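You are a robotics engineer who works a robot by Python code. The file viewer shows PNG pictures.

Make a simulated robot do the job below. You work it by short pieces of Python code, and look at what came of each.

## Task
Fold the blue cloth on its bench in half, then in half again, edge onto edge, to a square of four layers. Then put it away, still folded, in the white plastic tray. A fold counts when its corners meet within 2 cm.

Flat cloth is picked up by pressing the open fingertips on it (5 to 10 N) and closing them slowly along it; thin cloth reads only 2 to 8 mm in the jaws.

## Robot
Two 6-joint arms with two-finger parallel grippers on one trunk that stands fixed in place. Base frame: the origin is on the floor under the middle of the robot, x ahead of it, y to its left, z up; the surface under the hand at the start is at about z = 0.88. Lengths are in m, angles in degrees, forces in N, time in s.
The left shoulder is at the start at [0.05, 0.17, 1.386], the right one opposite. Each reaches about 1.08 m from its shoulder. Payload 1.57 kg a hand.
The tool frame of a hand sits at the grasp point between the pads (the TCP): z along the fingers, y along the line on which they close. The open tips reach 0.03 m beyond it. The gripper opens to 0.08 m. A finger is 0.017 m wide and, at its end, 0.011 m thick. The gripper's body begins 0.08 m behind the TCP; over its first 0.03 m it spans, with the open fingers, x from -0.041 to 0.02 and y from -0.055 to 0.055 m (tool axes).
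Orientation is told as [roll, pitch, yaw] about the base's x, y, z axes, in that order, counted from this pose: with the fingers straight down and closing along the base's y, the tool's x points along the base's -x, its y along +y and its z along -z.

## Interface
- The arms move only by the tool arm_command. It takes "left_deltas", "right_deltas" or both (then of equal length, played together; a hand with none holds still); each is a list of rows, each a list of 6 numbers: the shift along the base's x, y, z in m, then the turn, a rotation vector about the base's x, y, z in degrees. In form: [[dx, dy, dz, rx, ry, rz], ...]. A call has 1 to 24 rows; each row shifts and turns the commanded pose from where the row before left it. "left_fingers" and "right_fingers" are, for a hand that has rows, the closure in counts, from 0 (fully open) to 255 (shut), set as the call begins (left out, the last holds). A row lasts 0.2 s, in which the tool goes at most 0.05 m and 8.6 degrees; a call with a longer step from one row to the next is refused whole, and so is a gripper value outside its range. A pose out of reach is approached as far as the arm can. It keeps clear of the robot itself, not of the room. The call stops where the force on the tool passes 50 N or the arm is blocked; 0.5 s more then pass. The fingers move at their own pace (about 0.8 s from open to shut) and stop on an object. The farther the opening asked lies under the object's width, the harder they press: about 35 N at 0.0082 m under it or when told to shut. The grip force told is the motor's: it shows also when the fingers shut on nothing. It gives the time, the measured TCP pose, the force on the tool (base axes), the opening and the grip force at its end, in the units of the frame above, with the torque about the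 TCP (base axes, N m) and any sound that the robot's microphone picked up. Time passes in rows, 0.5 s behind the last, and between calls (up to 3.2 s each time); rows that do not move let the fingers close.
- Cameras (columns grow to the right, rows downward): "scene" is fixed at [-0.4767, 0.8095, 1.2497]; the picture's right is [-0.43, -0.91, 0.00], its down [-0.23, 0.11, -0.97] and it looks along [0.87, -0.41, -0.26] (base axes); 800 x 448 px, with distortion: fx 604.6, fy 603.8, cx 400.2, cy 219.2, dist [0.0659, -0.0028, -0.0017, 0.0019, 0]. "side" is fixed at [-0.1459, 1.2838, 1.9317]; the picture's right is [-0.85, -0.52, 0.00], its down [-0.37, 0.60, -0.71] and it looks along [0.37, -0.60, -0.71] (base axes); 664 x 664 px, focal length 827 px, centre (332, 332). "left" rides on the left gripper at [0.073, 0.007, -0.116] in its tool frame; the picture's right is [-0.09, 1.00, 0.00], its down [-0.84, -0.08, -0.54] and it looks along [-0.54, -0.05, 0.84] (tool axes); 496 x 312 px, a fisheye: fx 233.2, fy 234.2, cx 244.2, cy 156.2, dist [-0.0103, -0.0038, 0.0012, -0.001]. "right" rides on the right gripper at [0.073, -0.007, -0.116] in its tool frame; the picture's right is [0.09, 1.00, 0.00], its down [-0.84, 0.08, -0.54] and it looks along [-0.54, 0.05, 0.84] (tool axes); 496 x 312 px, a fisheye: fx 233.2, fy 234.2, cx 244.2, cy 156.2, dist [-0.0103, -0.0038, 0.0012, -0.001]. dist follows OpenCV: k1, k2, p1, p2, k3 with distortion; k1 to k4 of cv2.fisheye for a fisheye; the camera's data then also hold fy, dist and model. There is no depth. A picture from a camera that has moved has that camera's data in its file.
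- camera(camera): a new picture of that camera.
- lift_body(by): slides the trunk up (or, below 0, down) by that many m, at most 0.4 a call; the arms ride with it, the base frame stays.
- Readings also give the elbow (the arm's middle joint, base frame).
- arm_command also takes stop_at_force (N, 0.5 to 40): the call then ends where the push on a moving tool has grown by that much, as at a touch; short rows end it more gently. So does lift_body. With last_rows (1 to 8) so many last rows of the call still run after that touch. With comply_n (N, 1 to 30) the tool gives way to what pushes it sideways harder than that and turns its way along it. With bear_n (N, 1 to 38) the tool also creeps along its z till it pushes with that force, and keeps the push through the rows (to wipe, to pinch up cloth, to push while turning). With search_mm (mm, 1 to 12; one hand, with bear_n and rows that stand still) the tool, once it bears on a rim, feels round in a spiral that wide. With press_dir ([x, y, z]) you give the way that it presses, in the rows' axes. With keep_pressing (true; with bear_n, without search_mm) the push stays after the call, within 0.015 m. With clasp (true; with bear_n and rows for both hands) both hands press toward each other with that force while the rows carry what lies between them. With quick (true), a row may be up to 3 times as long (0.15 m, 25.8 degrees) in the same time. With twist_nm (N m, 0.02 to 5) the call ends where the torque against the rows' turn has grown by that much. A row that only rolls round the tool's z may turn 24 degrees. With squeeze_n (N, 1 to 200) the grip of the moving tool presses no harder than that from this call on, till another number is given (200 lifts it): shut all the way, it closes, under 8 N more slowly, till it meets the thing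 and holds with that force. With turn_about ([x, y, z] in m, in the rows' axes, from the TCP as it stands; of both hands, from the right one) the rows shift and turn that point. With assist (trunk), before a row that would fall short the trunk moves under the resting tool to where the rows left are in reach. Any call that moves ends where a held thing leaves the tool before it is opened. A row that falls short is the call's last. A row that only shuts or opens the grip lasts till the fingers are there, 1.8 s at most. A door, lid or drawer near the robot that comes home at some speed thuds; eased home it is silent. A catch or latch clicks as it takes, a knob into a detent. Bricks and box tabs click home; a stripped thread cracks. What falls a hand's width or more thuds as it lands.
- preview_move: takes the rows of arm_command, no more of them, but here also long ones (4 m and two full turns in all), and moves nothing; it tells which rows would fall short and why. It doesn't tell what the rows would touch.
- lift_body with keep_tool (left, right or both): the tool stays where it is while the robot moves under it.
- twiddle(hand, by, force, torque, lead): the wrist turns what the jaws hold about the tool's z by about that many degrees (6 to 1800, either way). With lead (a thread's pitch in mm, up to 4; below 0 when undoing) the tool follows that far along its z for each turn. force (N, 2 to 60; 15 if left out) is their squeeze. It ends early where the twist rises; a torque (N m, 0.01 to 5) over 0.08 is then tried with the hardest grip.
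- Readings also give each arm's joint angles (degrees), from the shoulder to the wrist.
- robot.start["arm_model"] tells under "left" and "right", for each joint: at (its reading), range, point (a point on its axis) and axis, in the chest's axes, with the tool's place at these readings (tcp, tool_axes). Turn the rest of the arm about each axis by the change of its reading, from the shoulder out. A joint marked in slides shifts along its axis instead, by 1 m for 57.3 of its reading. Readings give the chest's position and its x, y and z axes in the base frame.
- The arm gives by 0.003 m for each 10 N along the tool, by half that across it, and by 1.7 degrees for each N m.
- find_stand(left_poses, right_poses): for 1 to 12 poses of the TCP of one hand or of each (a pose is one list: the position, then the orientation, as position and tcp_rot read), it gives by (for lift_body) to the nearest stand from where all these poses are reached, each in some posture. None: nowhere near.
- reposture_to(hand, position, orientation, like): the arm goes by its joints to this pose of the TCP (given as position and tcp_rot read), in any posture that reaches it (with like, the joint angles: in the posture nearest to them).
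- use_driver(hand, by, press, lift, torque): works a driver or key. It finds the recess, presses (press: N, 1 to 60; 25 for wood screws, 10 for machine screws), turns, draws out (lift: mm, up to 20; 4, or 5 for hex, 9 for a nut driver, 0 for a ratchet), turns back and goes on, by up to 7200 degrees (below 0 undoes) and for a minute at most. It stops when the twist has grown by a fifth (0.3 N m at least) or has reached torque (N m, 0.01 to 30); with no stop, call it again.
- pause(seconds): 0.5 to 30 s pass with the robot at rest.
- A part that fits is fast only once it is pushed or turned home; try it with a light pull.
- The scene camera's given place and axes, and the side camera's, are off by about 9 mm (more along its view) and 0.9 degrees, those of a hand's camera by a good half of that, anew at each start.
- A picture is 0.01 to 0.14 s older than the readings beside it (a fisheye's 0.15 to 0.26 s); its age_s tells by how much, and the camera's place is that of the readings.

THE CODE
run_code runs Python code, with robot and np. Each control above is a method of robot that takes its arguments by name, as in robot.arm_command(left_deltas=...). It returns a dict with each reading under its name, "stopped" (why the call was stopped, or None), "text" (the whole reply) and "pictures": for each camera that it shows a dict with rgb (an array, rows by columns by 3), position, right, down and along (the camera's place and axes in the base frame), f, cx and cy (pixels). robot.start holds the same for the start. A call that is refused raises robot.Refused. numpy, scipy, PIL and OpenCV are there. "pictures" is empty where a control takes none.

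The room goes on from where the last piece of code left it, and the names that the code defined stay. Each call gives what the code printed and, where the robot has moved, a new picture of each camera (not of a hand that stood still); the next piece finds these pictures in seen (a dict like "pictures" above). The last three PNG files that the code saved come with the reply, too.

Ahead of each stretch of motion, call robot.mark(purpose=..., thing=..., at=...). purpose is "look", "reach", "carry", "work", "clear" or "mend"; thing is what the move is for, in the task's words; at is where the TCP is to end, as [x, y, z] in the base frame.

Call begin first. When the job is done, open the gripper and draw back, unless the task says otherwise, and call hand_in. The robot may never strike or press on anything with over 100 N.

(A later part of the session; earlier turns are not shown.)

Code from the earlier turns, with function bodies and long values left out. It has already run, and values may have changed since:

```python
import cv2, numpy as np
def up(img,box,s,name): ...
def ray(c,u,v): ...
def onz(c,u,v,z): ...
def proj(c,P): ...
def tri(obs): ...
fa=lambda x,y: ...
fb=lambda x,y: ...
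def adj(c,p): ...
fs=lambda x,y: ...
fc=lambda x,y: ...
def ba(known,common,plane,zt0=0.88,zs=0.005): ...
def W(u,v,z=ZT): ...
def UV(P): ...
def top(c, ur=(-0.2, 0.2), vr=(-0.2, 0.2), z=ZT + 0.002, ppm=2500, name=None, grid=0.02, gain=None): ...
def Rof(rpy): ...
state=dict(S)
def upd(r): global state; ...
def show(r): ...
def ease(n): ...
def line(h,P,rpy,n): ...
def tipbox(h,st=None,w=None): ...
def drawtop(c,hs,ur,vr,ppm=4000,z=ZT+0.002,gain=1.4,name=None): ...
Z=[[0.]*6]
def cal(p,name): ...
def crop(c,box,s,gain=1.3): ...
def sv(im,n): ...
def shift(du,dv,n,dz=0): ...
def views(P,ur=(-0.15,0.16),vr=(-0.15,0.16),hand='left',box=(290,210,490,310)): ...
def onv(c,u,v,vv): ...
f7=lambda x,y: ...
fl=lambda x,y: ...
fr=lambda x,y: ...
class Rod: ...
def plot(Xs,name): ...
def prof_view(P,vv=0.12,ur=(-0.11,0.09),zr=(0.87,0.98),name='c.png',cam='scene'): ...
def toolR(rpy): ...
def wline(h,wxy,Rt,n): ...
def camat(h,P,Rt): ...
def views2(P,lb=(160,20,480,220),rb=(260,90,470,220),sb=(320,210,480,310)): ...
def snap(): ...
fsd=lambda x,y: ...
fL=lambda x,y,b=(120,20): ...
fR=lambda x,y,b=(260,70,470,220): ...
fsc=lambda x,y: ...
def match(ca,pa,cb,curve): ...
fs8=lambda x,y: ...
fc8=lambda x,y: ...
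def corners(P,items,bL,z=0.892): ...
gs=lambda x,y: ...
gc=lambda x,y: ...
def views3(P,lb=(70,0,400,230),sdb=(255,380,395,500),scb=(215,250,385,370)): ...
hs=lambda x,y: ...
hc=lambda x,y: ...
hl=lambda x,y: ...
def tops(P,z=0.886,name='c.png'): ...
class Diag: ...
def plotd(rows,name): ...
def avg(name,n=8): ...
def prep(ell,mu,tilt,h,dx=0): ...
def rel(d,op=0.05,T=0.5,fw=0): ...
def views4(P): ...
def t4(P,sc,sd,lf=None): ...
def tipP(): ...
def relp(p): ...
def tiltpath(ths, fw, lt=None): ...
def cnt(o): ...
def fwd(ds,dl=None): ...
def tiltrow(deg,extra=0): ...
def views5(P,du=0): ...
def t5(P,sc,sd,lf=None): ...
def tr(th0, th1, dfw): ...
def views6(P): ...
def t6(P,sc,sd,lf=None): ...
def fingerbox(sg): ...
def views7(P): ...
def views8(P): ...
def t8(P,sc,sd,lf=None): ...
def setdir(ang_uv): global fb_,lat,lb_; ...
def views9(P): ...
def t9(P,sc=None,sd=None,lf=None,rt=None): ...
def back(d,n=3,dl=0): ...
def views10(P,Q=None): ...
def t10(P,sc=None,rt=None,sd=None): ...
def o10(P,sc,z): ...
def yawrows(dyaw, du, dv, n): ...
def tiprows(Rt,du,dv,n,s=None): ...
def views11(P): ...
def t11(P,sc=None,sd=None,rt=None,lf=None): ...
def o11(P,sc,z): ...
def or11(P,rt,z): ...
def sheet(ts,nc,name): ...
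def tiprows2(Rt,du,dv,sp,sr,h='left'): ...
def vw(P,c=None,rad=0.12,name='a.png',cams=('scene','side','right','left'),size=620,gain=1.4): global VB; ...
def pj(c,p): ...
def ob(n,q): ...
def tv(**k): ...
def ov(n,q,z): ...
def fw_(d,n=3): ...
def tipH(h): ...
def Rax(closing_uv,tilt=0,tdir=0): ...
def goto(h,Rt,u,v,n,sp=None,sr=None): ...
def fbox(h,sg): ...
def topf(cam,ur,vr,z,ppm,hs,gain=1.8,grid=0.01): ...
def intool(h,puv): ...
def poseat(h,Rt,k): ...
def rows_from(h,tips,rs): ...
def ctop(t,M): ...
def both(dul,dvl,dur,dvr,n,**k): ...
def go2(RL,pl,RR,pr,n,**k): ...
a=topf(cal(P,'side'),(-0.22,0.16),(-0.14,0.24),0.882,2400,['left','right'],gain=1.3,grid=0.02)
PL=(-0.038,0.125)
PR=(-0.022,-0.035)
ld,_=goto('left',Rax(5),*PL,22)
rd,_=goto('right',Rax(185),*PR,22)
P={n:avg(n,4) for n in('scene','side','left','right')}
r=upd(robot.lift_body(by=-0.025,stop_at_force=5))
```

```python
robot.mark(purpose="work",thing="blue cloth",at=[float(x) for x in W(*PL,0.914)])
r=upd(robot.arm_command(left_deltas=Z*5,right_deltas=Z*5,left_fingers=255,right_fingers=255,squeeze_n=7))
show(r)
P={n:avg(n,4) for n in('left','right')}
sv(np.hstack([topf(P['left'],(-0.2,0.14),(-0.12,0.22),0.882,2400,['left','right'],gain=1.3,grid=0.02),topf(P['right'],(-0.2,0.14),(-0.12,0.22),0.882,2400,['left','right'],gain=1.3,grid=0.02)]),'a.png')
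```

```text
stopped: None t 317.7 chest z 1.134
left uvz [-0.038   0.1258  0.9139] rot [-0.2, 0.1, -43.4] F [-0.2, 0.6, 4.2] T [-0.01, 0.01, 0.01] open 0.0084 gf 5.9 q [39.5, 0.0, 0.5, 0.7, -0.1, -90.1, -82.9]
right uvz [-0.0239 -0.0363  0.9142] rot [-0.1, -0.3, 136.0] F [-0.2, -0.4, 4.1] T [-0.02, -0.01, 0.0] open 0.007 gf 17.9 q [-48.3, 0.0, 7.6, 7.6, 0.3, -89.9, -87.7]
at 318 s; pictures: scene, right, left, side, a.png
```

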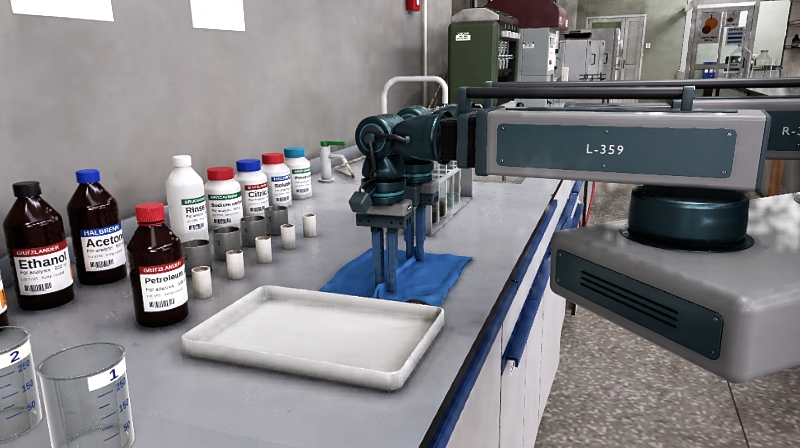

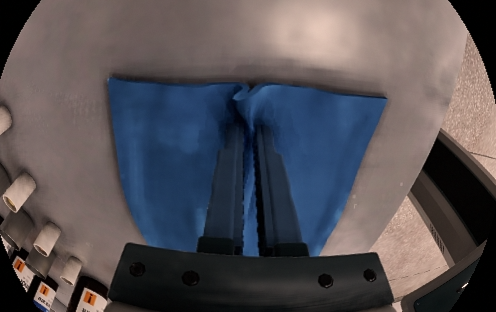

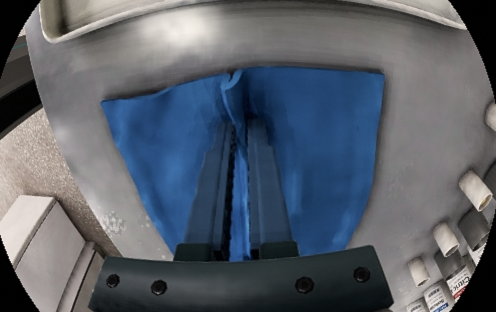

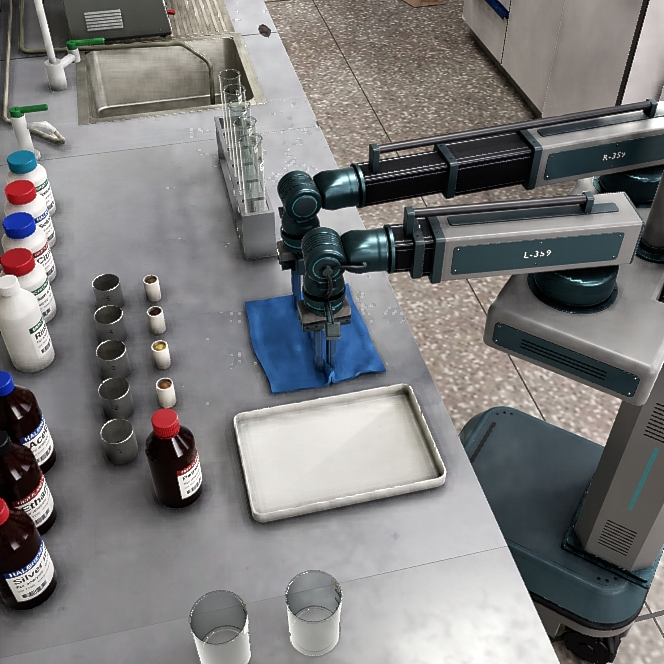

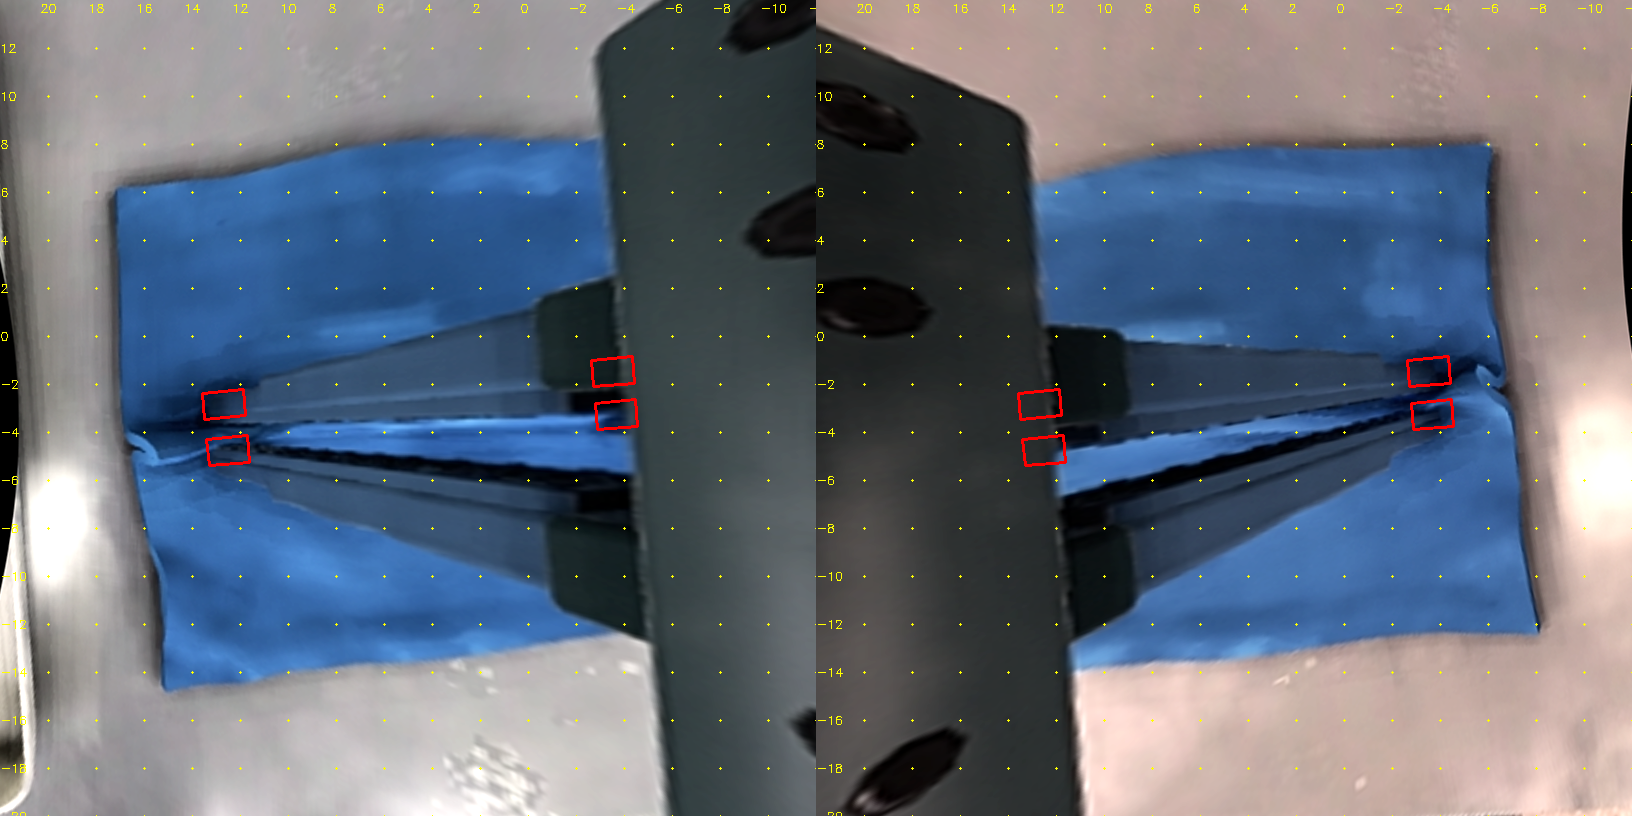

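```python
r=upd(robot.arm_command(left_deltas=Z*1,right_deltas=Z*1,left_fingers=255,right_fingers=255,squeeze_n=22))
show(r)
robot.mark(purpose="work",thing="blue cloth",at=[float(x) for x in W(*PL,1.03)])
r=upd(robot.lift_body(by=0.115))
show(r);print(UV(tipH('left')),UV(tipH('right')))
P={n:avg(n,4) for n in('scene','side','left','right')}
vw(P,W(-0.03,0.045,0.94),0.17,size=700)
```

```text
stopped: None t 318.9 chest z 1.134
left uvz [-0.0383  0.126   0.914 ] rot [-0.3, -0.1, -43.5] F [0.5, 0.0, 4.8] T [-0.01, -0.02, -0.05] open 0.0049 gf 20.1 q [39.6, 0.0, 0.5, 0.7, 0.1, -90.1, -83.1]
right uvz [-0.0239 -0.0362  0.9142] rot [0.0, -0.4, 135.9] F [-0.4, 0.6, 3.5] T [0.01, -0.01, -0.03] open 0.0062 gf 20.5 q [-48.3, 0.0, 7.6, 7.6, 0.3, -90.0, -87.7]
stopped: None t 320.8 chest z 1.2491
left uvz [-0.0376  0.1254  1.0285] rot [-0.3, -0.1, -43.4] F [0.3, 0.2, -0.8] T [0.01, -0.04, 0.0] open 0.0048 gf 19.5 q [39.7, 0.0, 0.5, 0.7, 0.1, -90.2, -83.1]
right uvz [-0.0242 -0.0348  1.0289] rot [0.0, -0.4, 135.9] F [-1.1, 0.1, 0.4] T [0.08, 0.03, -0.05] open 0.0062 gf 20.5 q [-48.3, 0.0, 7.6, 7.6, 0.3, -90.0, -87.6]
[-0.0378  0.1254  0.9985] [-0.0242 -0.0346  0.9989]
at 322 s; pictures: scene, right, left, side, a.png
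```

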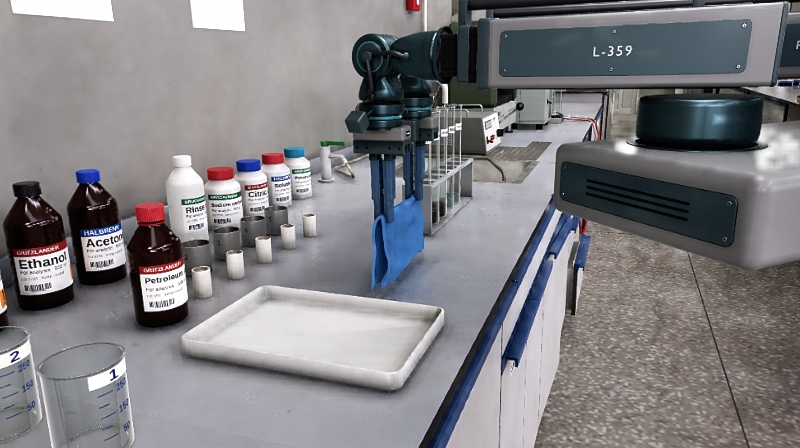

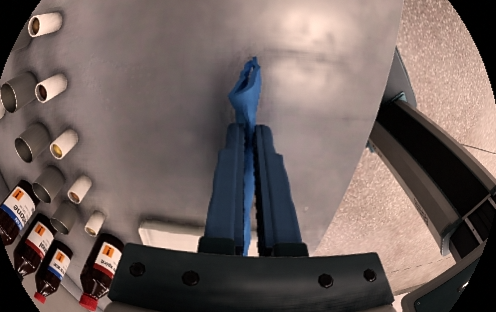

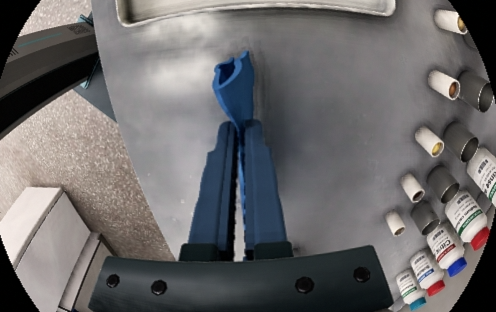

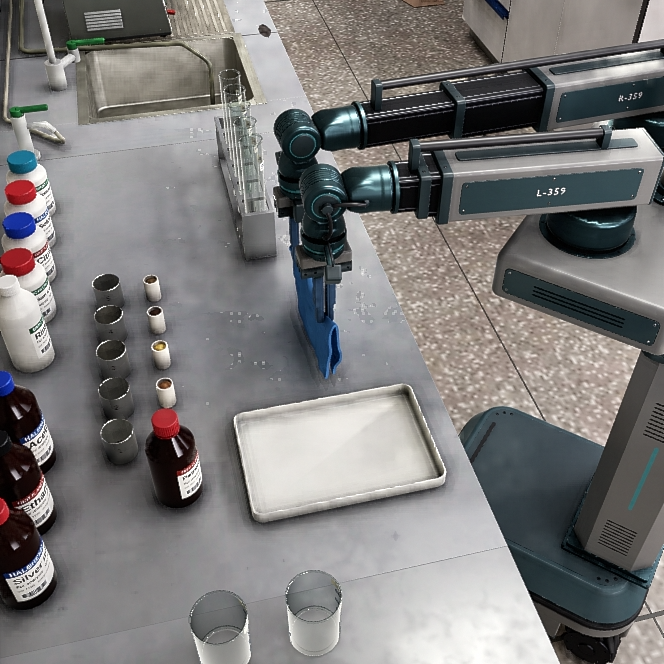

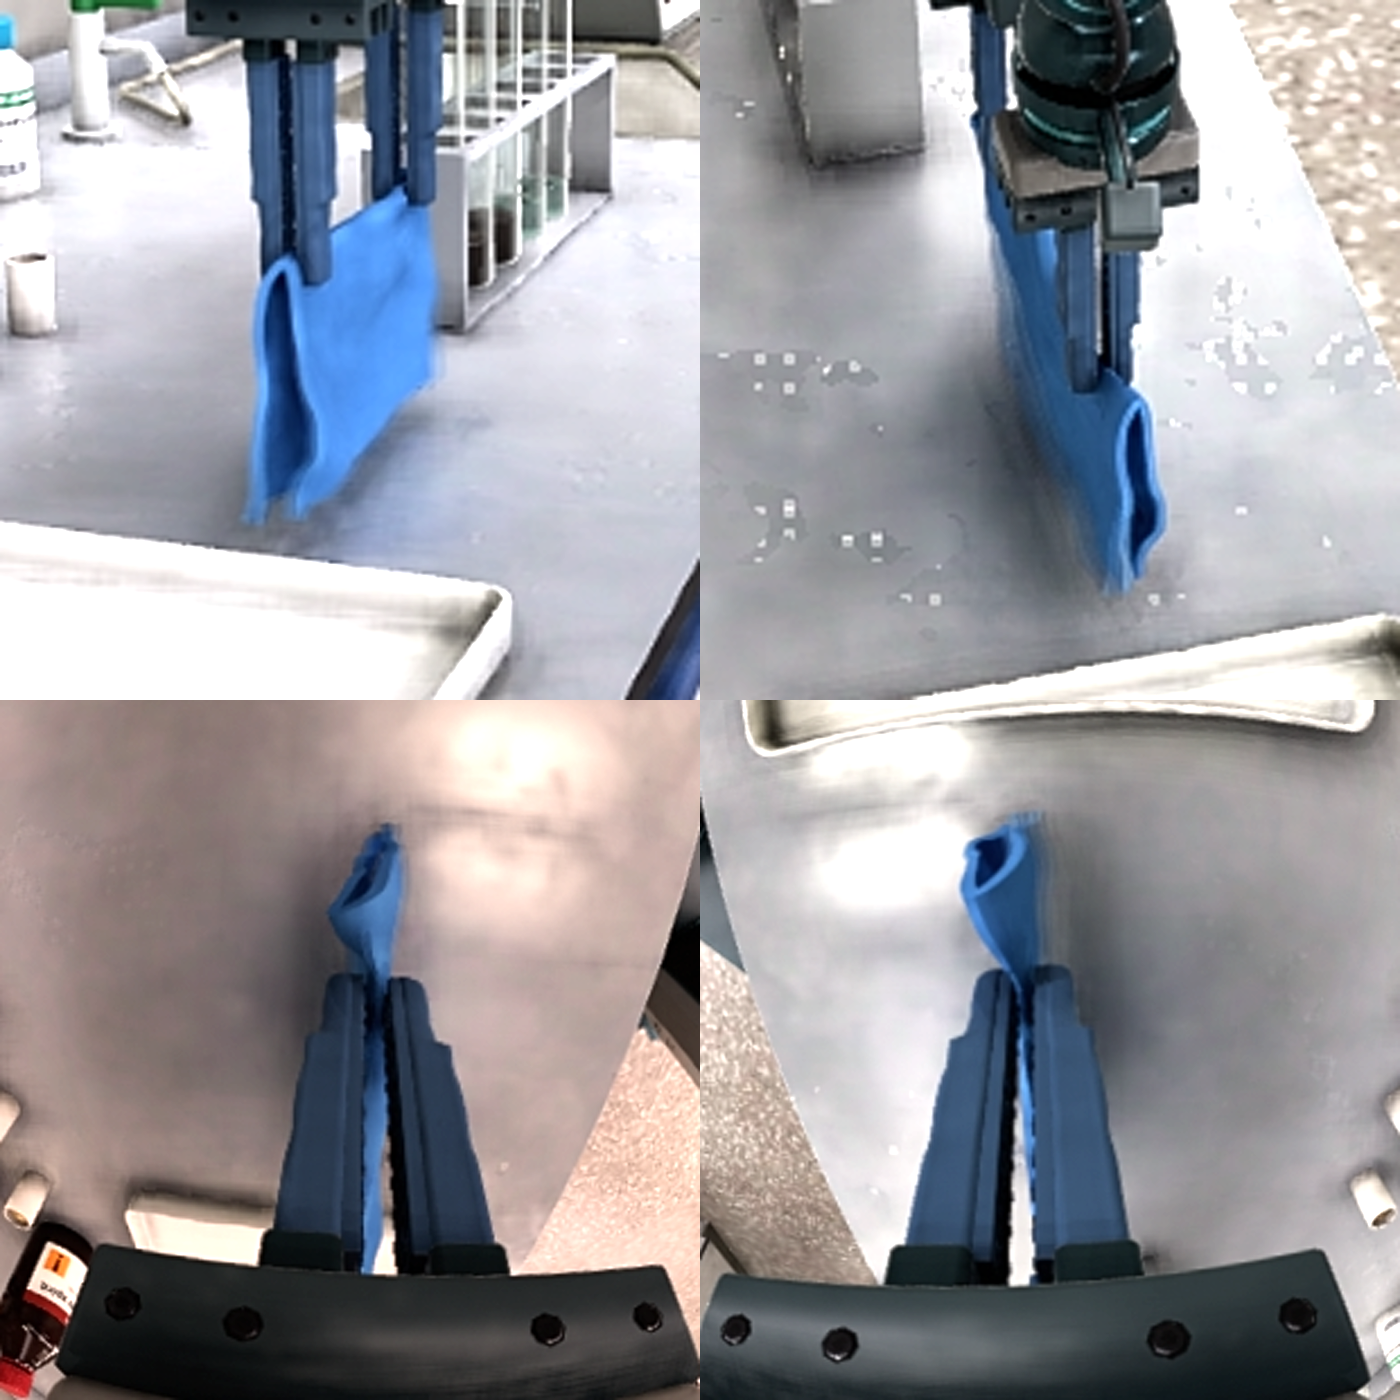

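```python
print([ (j.get('range')) for j in robot.start['arm_model']['right']['joints']] if 'joints' in robot.start['arm_model']['right'] else robot.start['arm_model']['right'])
d5=np.array([np.cos(np.radians(5)),np.sin(np.radians(5))])
RL=Rax(5,22,185);RR=Rax(185,22,185)
pl=np.array(PL)-0.025*d5-[0,0.005];pr=np.array(PR)-0.025*d5-[0,0.005]-[0.001,0.001]
ld,_=goto('left',RL,*(pl+0.12*d5),8);rd,_=goto('right',RR,*(pr+0.12*d5),8)
print(robot.preview_move(left_deltas=ld,right_deltas=rd)['text'])
```

```text
{'at': [-17.9, 0.01, 7.59, 9.64, -0.02, -89.97, 17.9], 'range': [[-107.0, 107.0], [0.0, 0.0], [0.0, 14.0], [0.0, 14.0], [-164.0, 164.0], [-115.0, 115.0], [-172.0, 172.0]], 'point': [[0.0479, -0.1704, -0.1093], [0.0477, -0.1705, 0.0007], [0.4403, -0.0437, 0.0014], [0.6194, 0.0142, 0.0018], [0.6194, 0.0142, 0.0018], [0.7146, 0.0449, 0.0019], [0.7147, 0.0449, -0.0631]], 'axis': [[0.0017, 0.0003, -1.0], [0.0, 0.0, 0.0], [0.9516, 0.3073, 0.0017], [0.9516, 0.3073, 0.0017], [0.9516, 0.3073, 0.0017], [0.3073, -0.9516, 0.0005], [0.0023, 0.0002, -1.0]], 'slides': [False, False, True, True, False, False, False], 'tcp': [0.7151, 0.0449, -0.2181], 'tool_axes': [[-1.0, 0.0, -0.0023], [0.0, 1.0, 0.0002], [0.0023, 0.0002, -1.0]]}
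every row is in reach
at 325 s; pictures: scene, side
```

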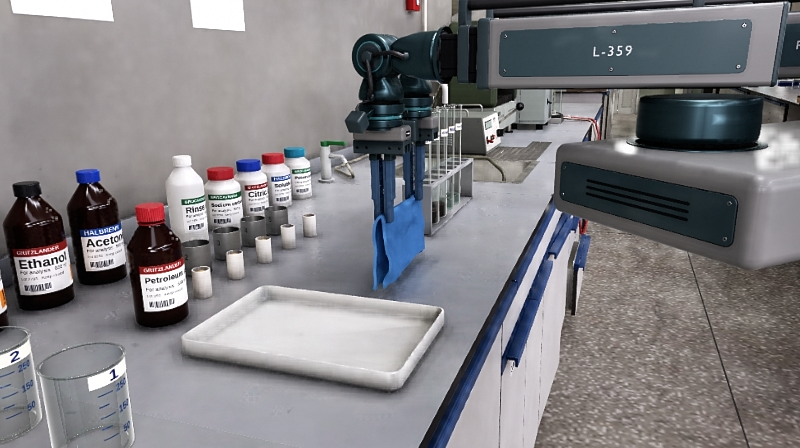

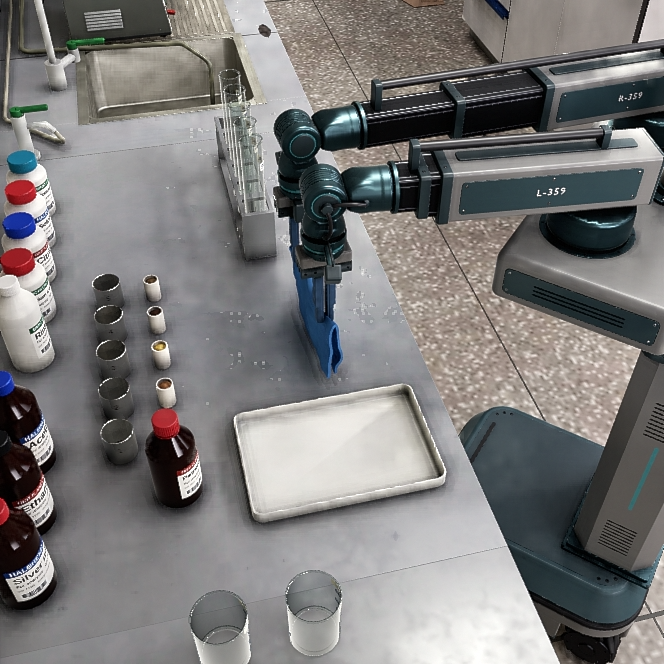

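```python
robot.mark(purpose="work",thing="blue cloth",at=[float(x) for x in W(*(pl+0.12*d5),0.925)])
r=go2(RL,pl,RR,pr,6)
print(UV(tipH('left')),UV(tipH('right')))
zt=UV(tipH('left'))[2]
r=upd(robot.lift_body(by=round(0.977-zt,4)))
r=both(*(0.03*d5),*(0.03*d5),4)
show(r);print(UV(tipH('left')),UV(tipH('right')))
P={n:avg(n,2) for n in('scene','side','left','right')}
vw(P,W(-0.04,0.045,0.92),0.17,size=700)
```

```text
[-0.0638  0.118   1.0152] [-0.0476 -0.0446  1.0173]
stopped: None t 329.4 chest z 1.2111
left uvz [-0.0218  0.1198  1.0047] rot [-21.7, 0.3, -43.6] F [1.3, -0.5, 0.2] T [0.02, -0.08, 0.0] open 0.0048 gf 18.8 q [40.1, 0.0, 3.3, 3.5, 2.2, -111.5, -83.2]
right uvz [-0.0056 -0.0402  1.0055] rot [22.3, 0.1, 136.5] F [-1.8, 1.2, -0.8] T [0.02, -0.01, -0.07] open 0.0057 gf 19.1 q [-47.7, 0.0, 10.4, 10.5, 0.4, -112.2, -88.8]
[-0.0329  0.119   0.9768] [-0.017  -0.0413  0.9777]
at 329 s; pictures: scene, right, left, side, a.png
```

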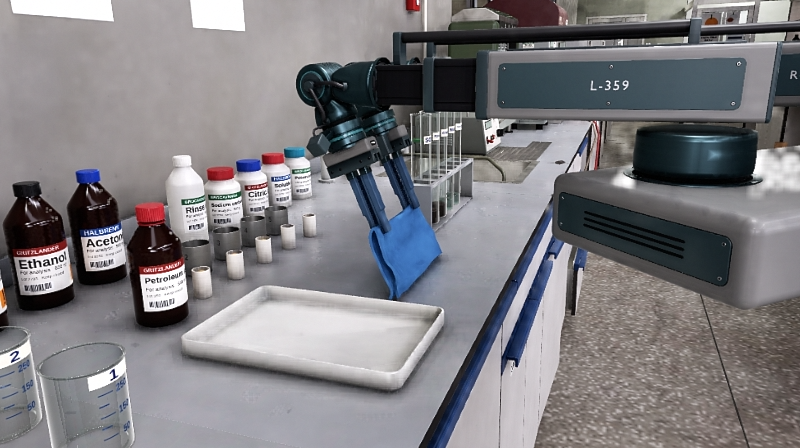

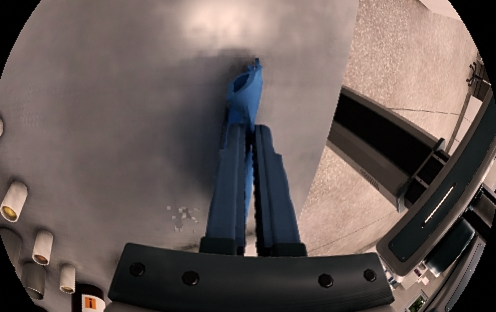

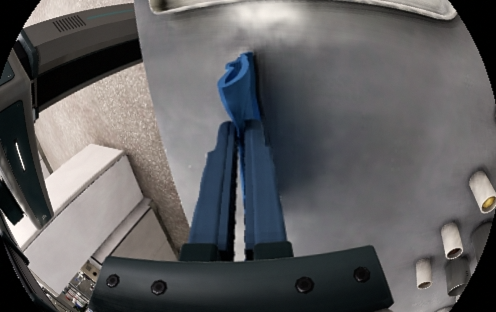

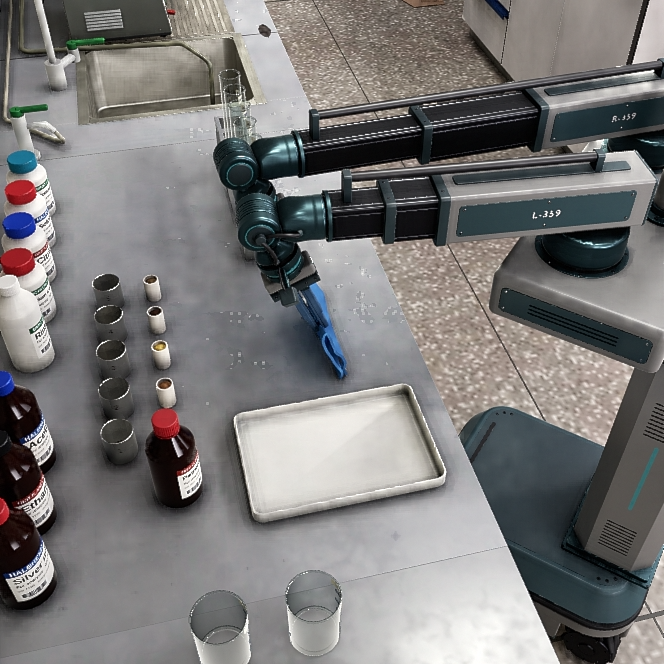

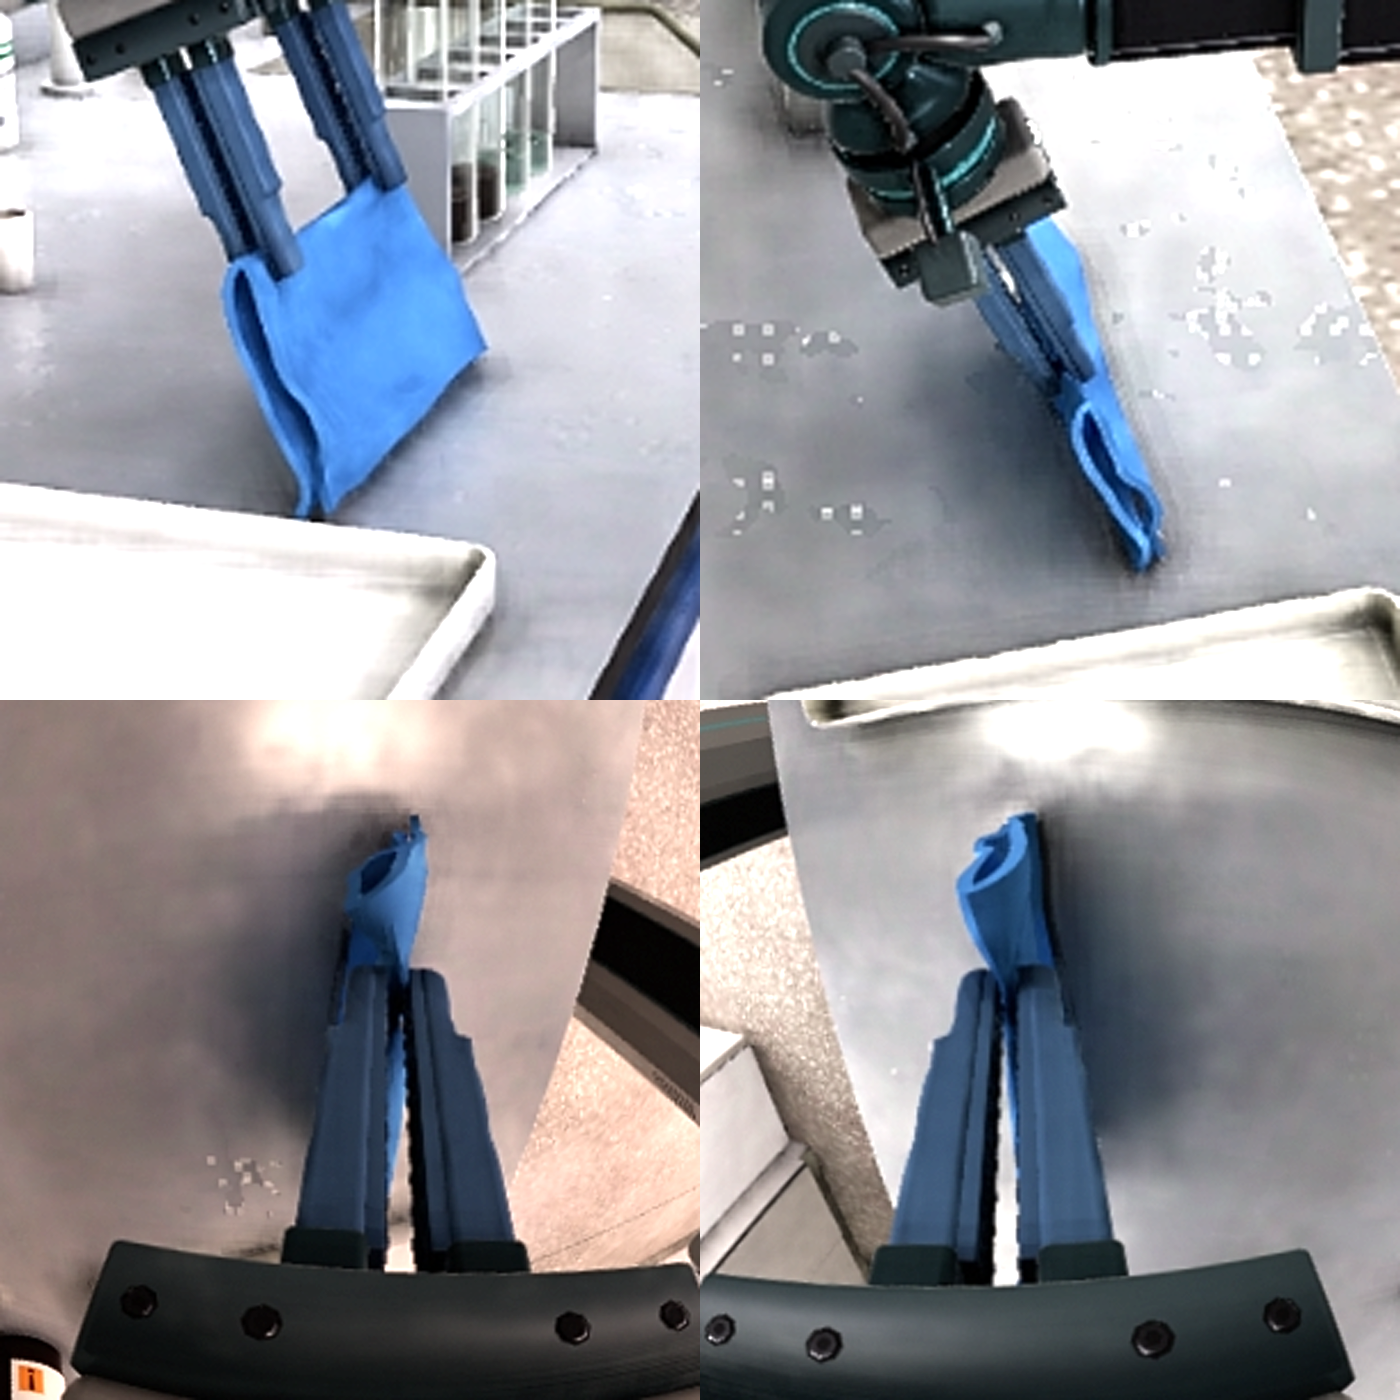

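```python
r=upd(robot.lift_body(by=-0.008))
r=both(*(0.028*d5),*(0.028*d5),3)
show(r);print(UV(tipH('left')),UV(tipH('right')))
P={n:avg(n,3) for n in('scene','side','left','right')}
vw(P,W(-0.04,0.1,0.92),0.12,size=700)
```

```text
stopped: None t 331.3 chest z 1.2011
left uvz [0.0064 0.1233 0.9966] rot [-21.7, 0.3, -43.6] F [1.6, -0.6, -0.2] T [0.02, -0.02, 0.02] open 0.0048 gf 18.7 q [40.4, 0.0, 4.1, 4.2, 2.1, -111.5, -83.5]
right uvz [ 0.0215 -0.039   0.9983] rot [22.1, 0.1, 136.5] F [-0.7, 1.3, 0.1] T [-0.02, 0.0, -0.02] open 0.0057 gf 20.1 q [-47.6, 0.0, 11.2, 11.2, 0.4, -112.0, -88.8]
[-0.0046  0.1224  0.9687] [ 0.0103 -0.04    0.9705]
at 332 s; pictures: scene, right, left, side, a.png
```

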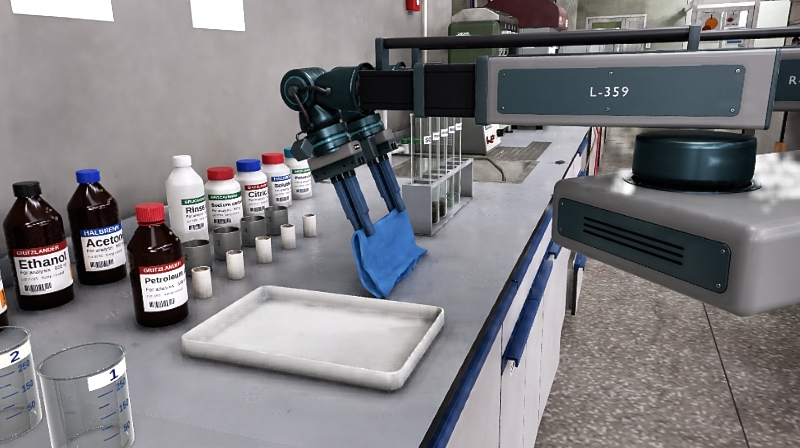

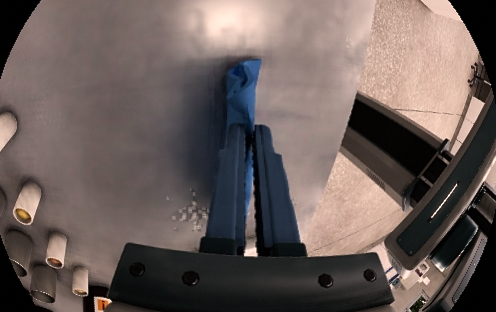

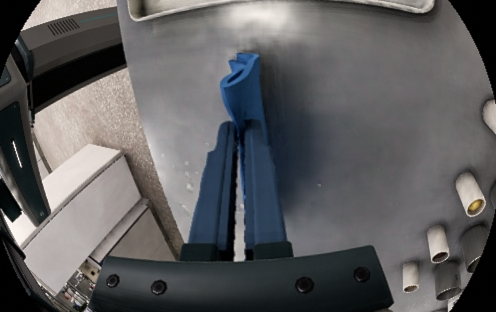

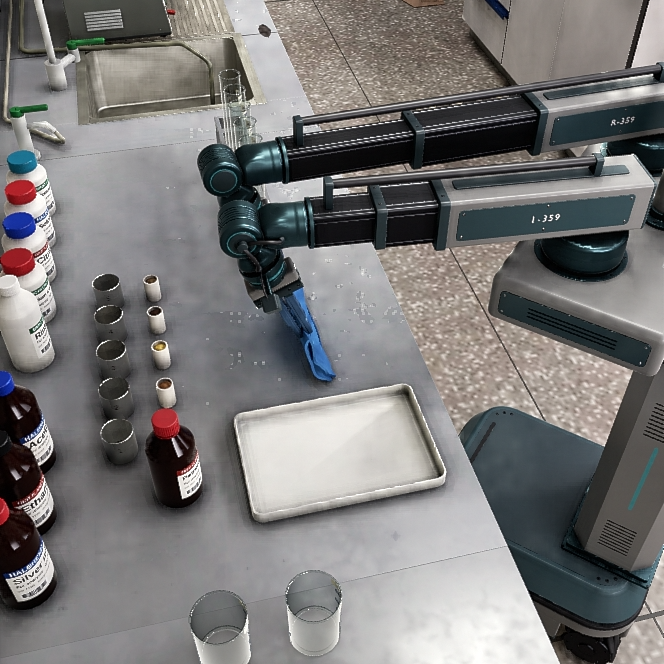

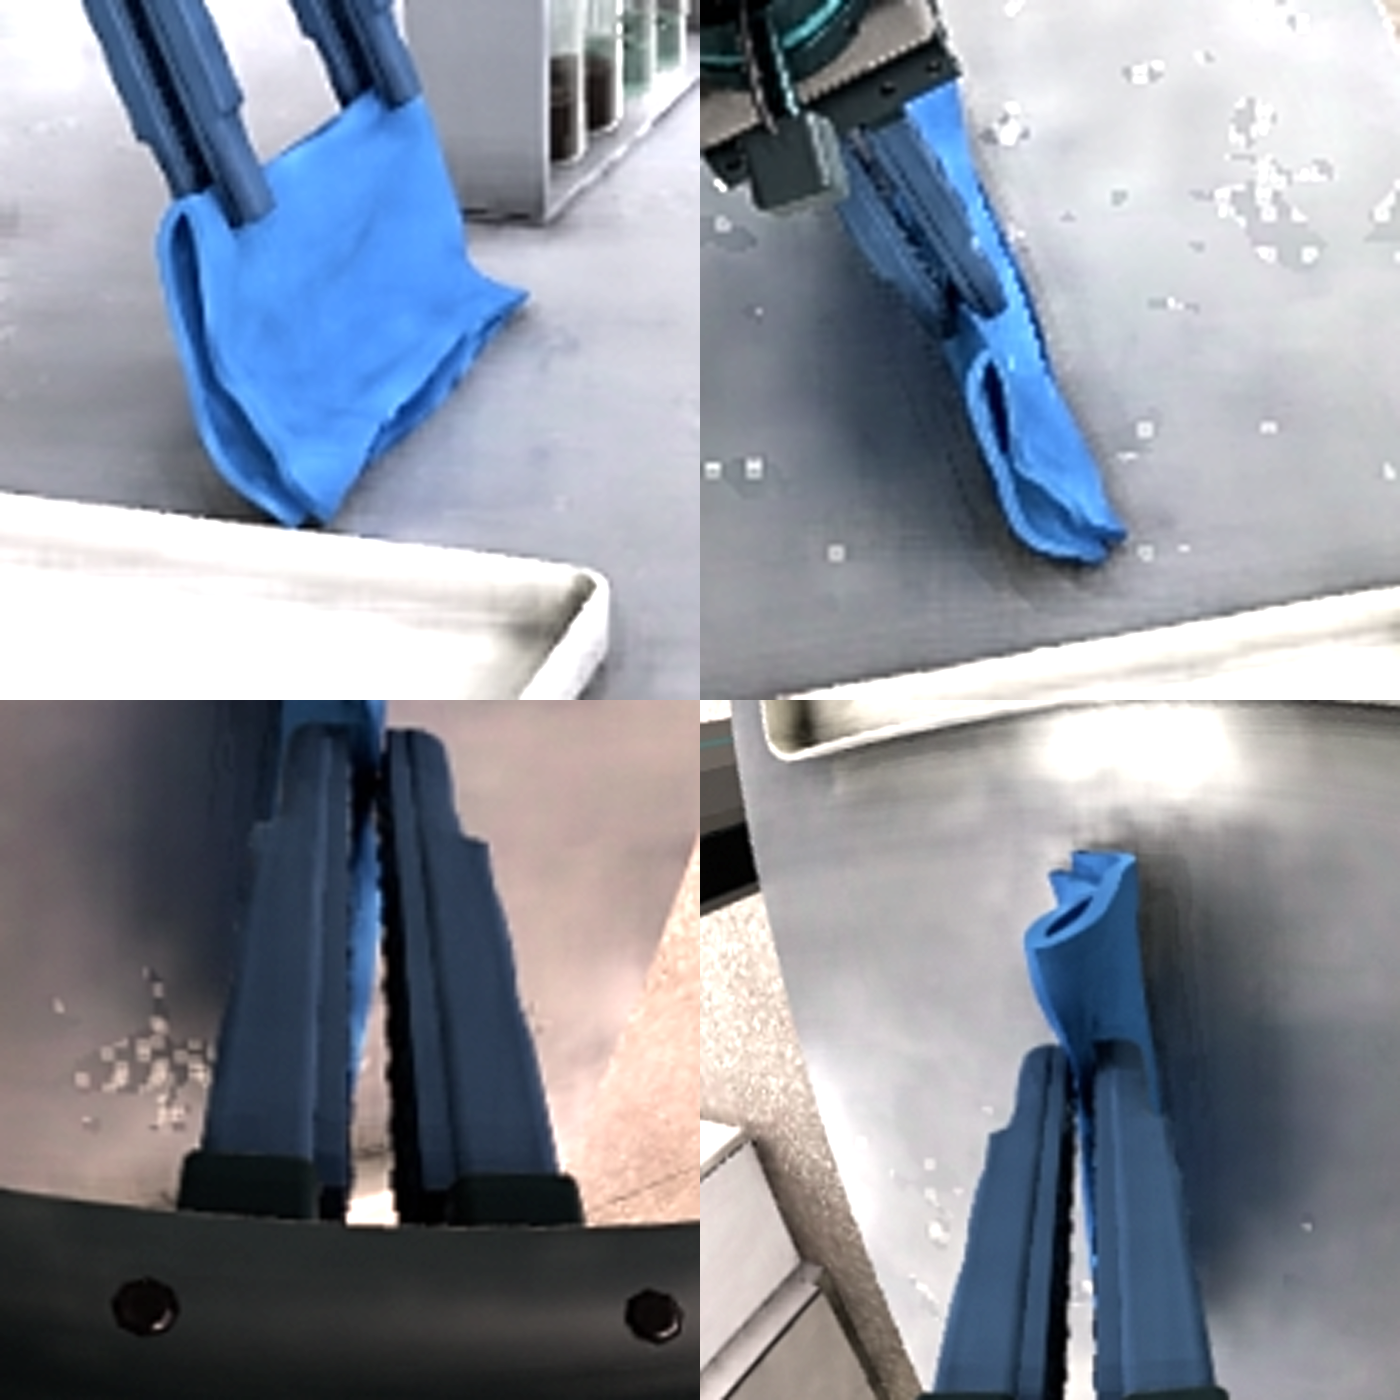

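```python
for dz,d in((0.028,0.025),(0.026,0.022),(0.018,0.018)):
    r=upd(robot.lift_body(by=-dz))
    r=both(*(d*d5),*(d*d5),3)
show(r);print(UV(tipH('left')),UV(tipH('right')))
P={n:avg(n,3) for n in('scene','side','left','right')}
vw(P,W(0.01,0.06,0.89),0.16,size=700)
sv(np.hstack([topf(P['left'],(-0.12,0.14),(-0.12,0.22),0.884,2400,['left','right'],gain=1.5,grid=0.02),topf(P['right'],(-0.12,0.14),(-0.12,0.22),0.884,2400,['left','right'],gain=1.5,grid=0.02)]),'b.png')
```

```text
stopped: None t 338.0 chest z 1.1309
left uvz [0.0705 0.1279 0.9251] rot [-21.7, 0.2, -43.6] F [0.4, -1.2, -0.3] T [-0.01, -0.08, -0.01] open 0.0048 gf 18.8 q [41.0, 0.0, 5.9, 6.1, 1.9, -111.5, -84.1]
right uvz [ 0.0861 -0.0337  0.9263] rot [22.2, 0.1, 136.5] F [-1.4, 1.0, -0.6] T [0.07, 0.0, 0.02] open 0.0057 gf 19.5 q [-47.4, 0.0, 13.0, 13.1, 0.3, -112.1, -89.0]
[0.0594 0.127  0.8972] [ 0.0749 -0.0347  0.8985]
at 338 s; pictures: scene, right, left, side, a.png, b.png
```

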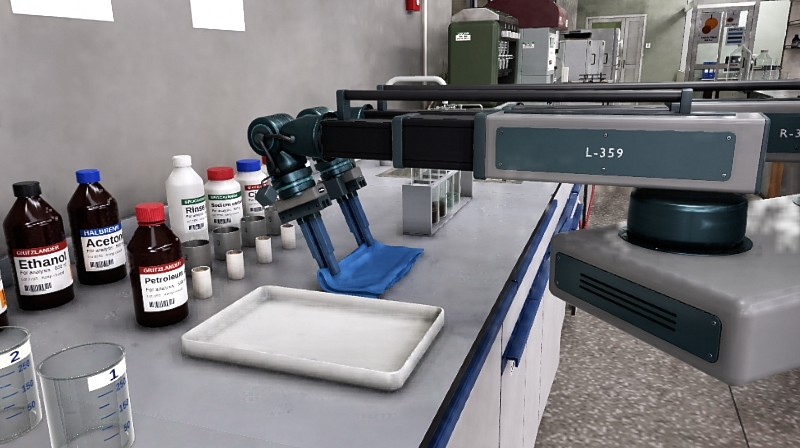

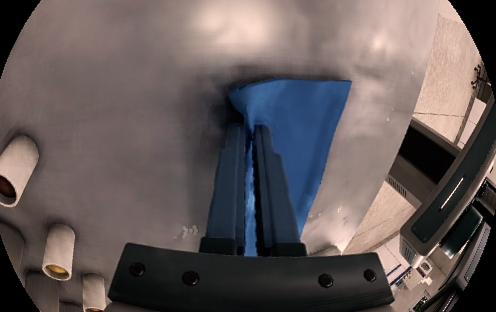

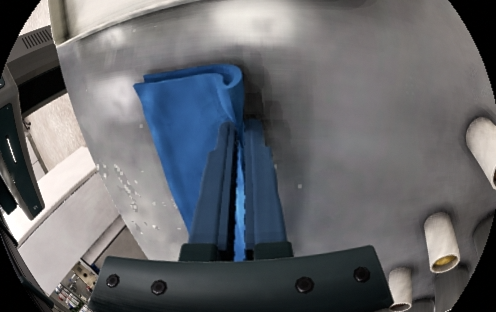

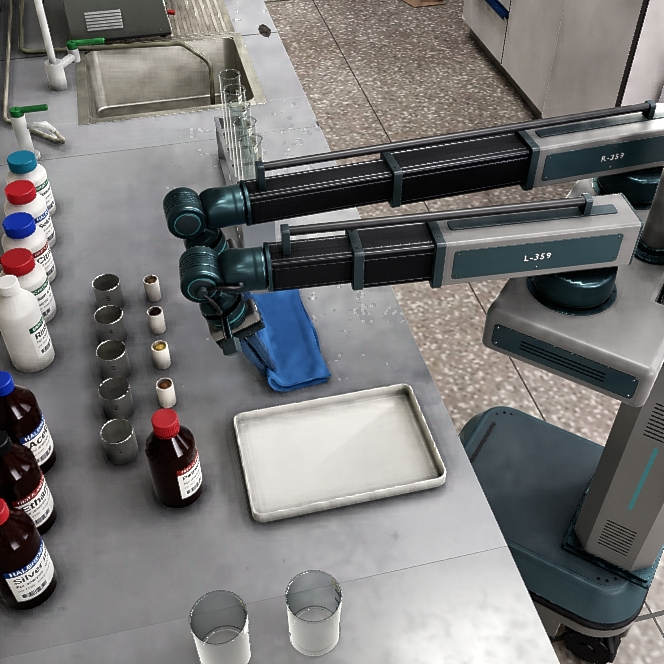

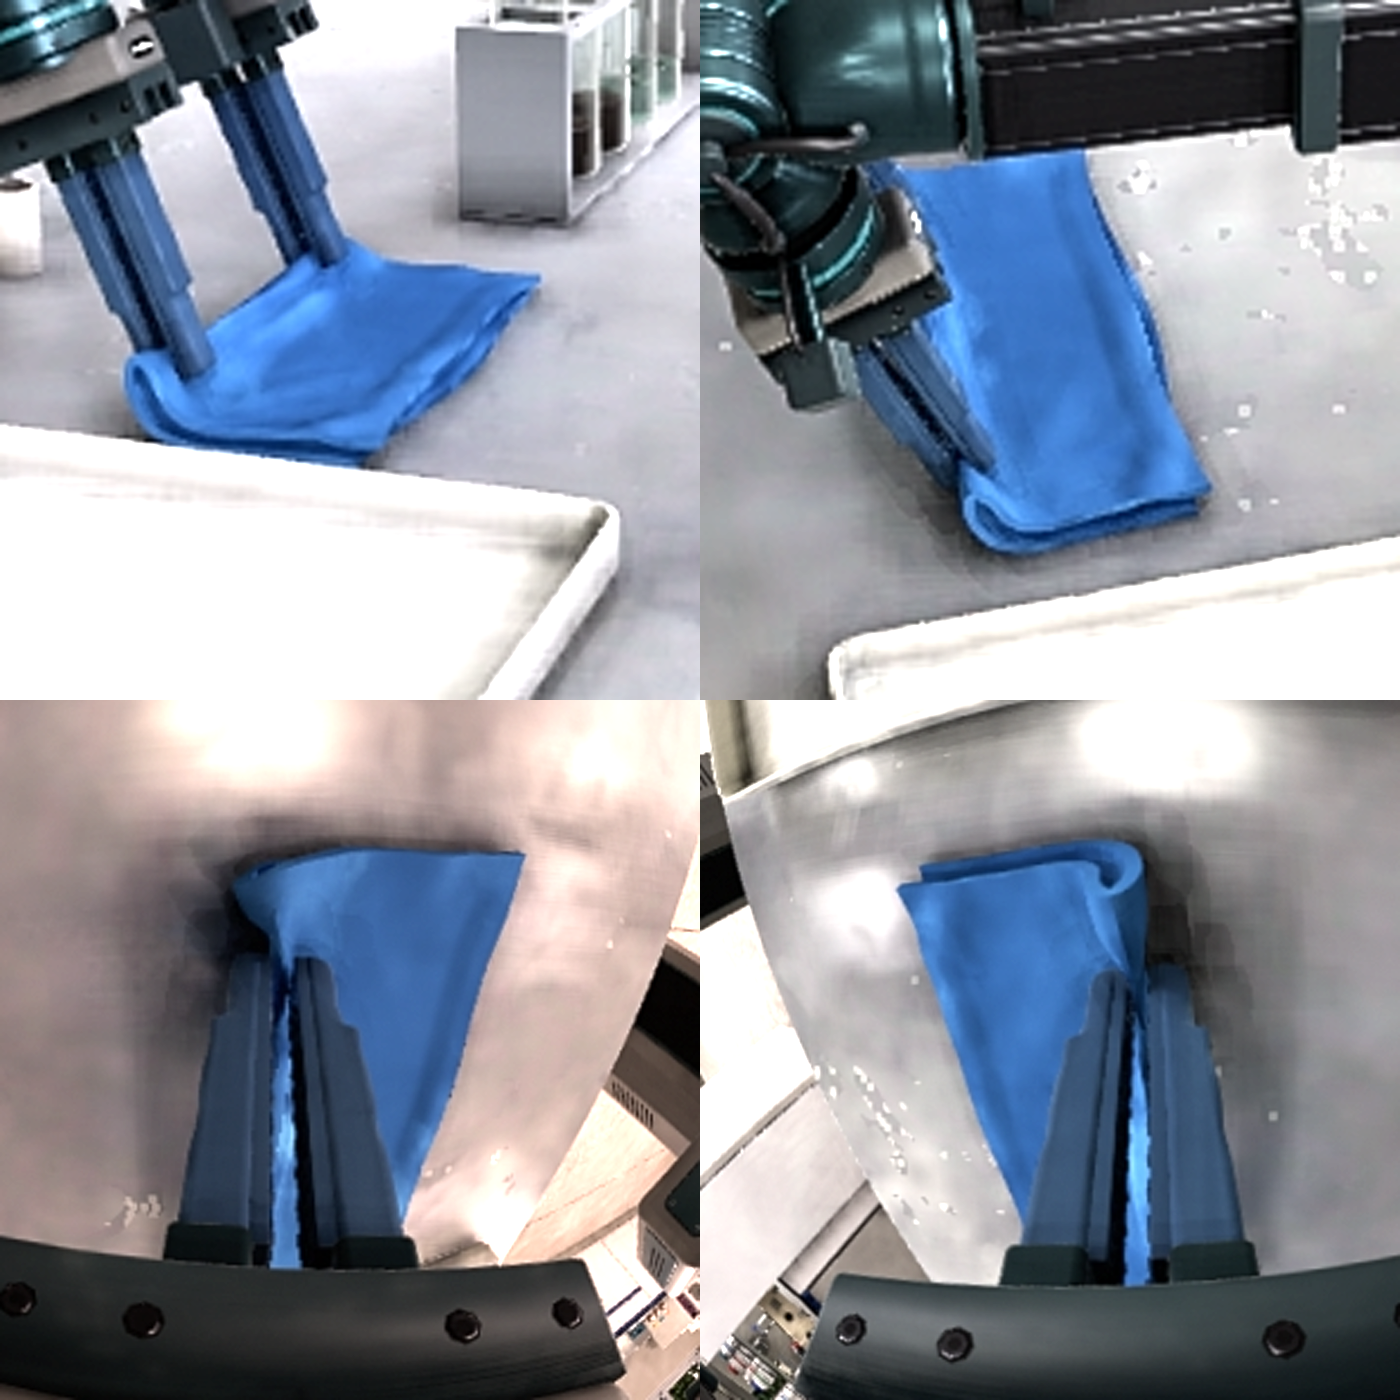

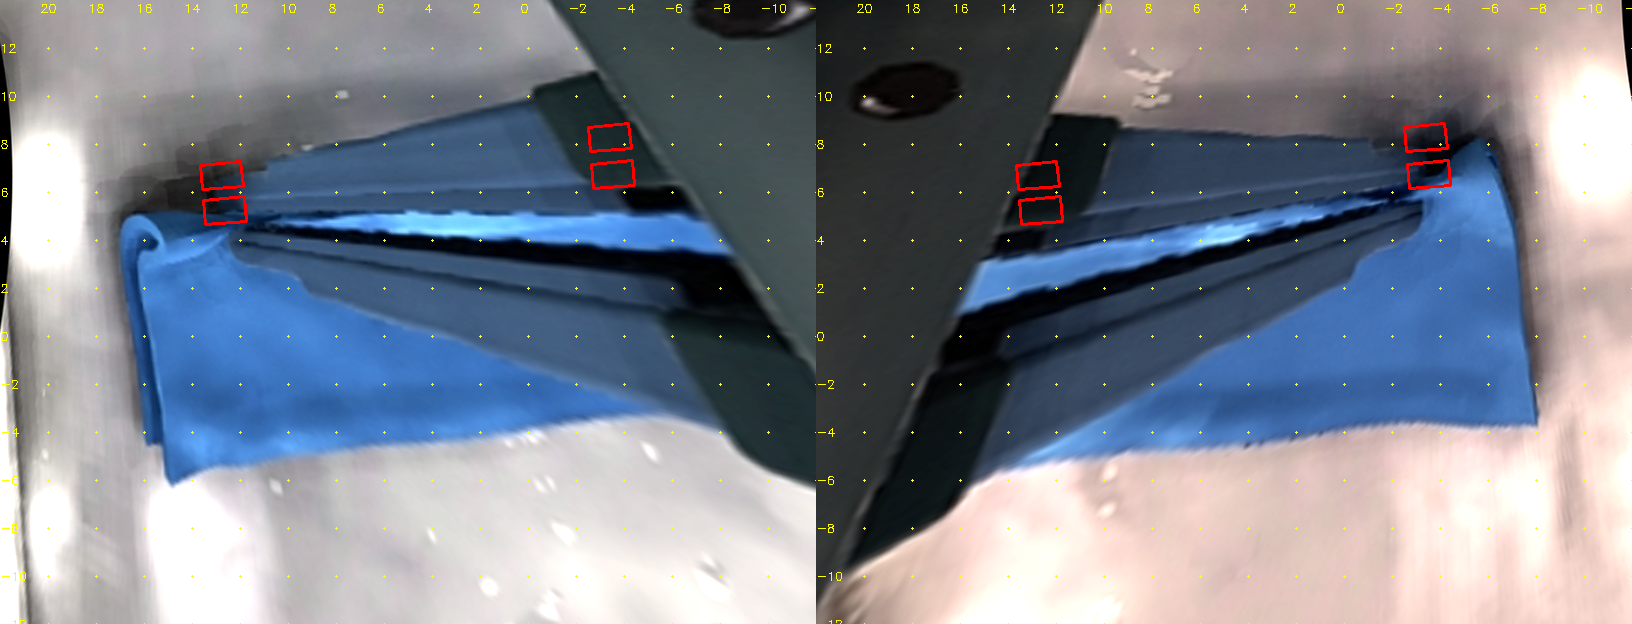

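```python
print('L top',tv(side=(1210,488),left=(899,886)),tv(side=(1210,488),left=(899,886),scene=(388,443)))
print('L bot',tv(side=(1197,511),left=(920,866)),ov('left',(920,866),0.882),ov('side',(1197,511),0.882))
print('R top',tv(scene=(541,276),right=(525,854)))
P={n:avg(n,10) for n in('scene','side','left','right')}
sv(np.hstack([crop(P['scene'],(360,230,440,305),10,1.5),crop(P['right'],(300,60,375,135),10,1.8)]),'b.png')
```

```text
L top (array([-0.046 ,  0.1556,  0.894 ]), [0.002, 0.002]) (array([-0.0488,  0.1534,  0.8908]), [0.0033, 0.002, 0.0018])
L bot (array([-0.0394,  0.1616,  0.8869]), [0.0021, 0.0021]) [-0.0469  0.1584  0.882 ] [-0.0391  0.1598  0.882 ]
R top (array([-0.0276, -0.0808,  0.8903]), [0.0015, 0.0015])
at 338 s; pictures: b.png
```

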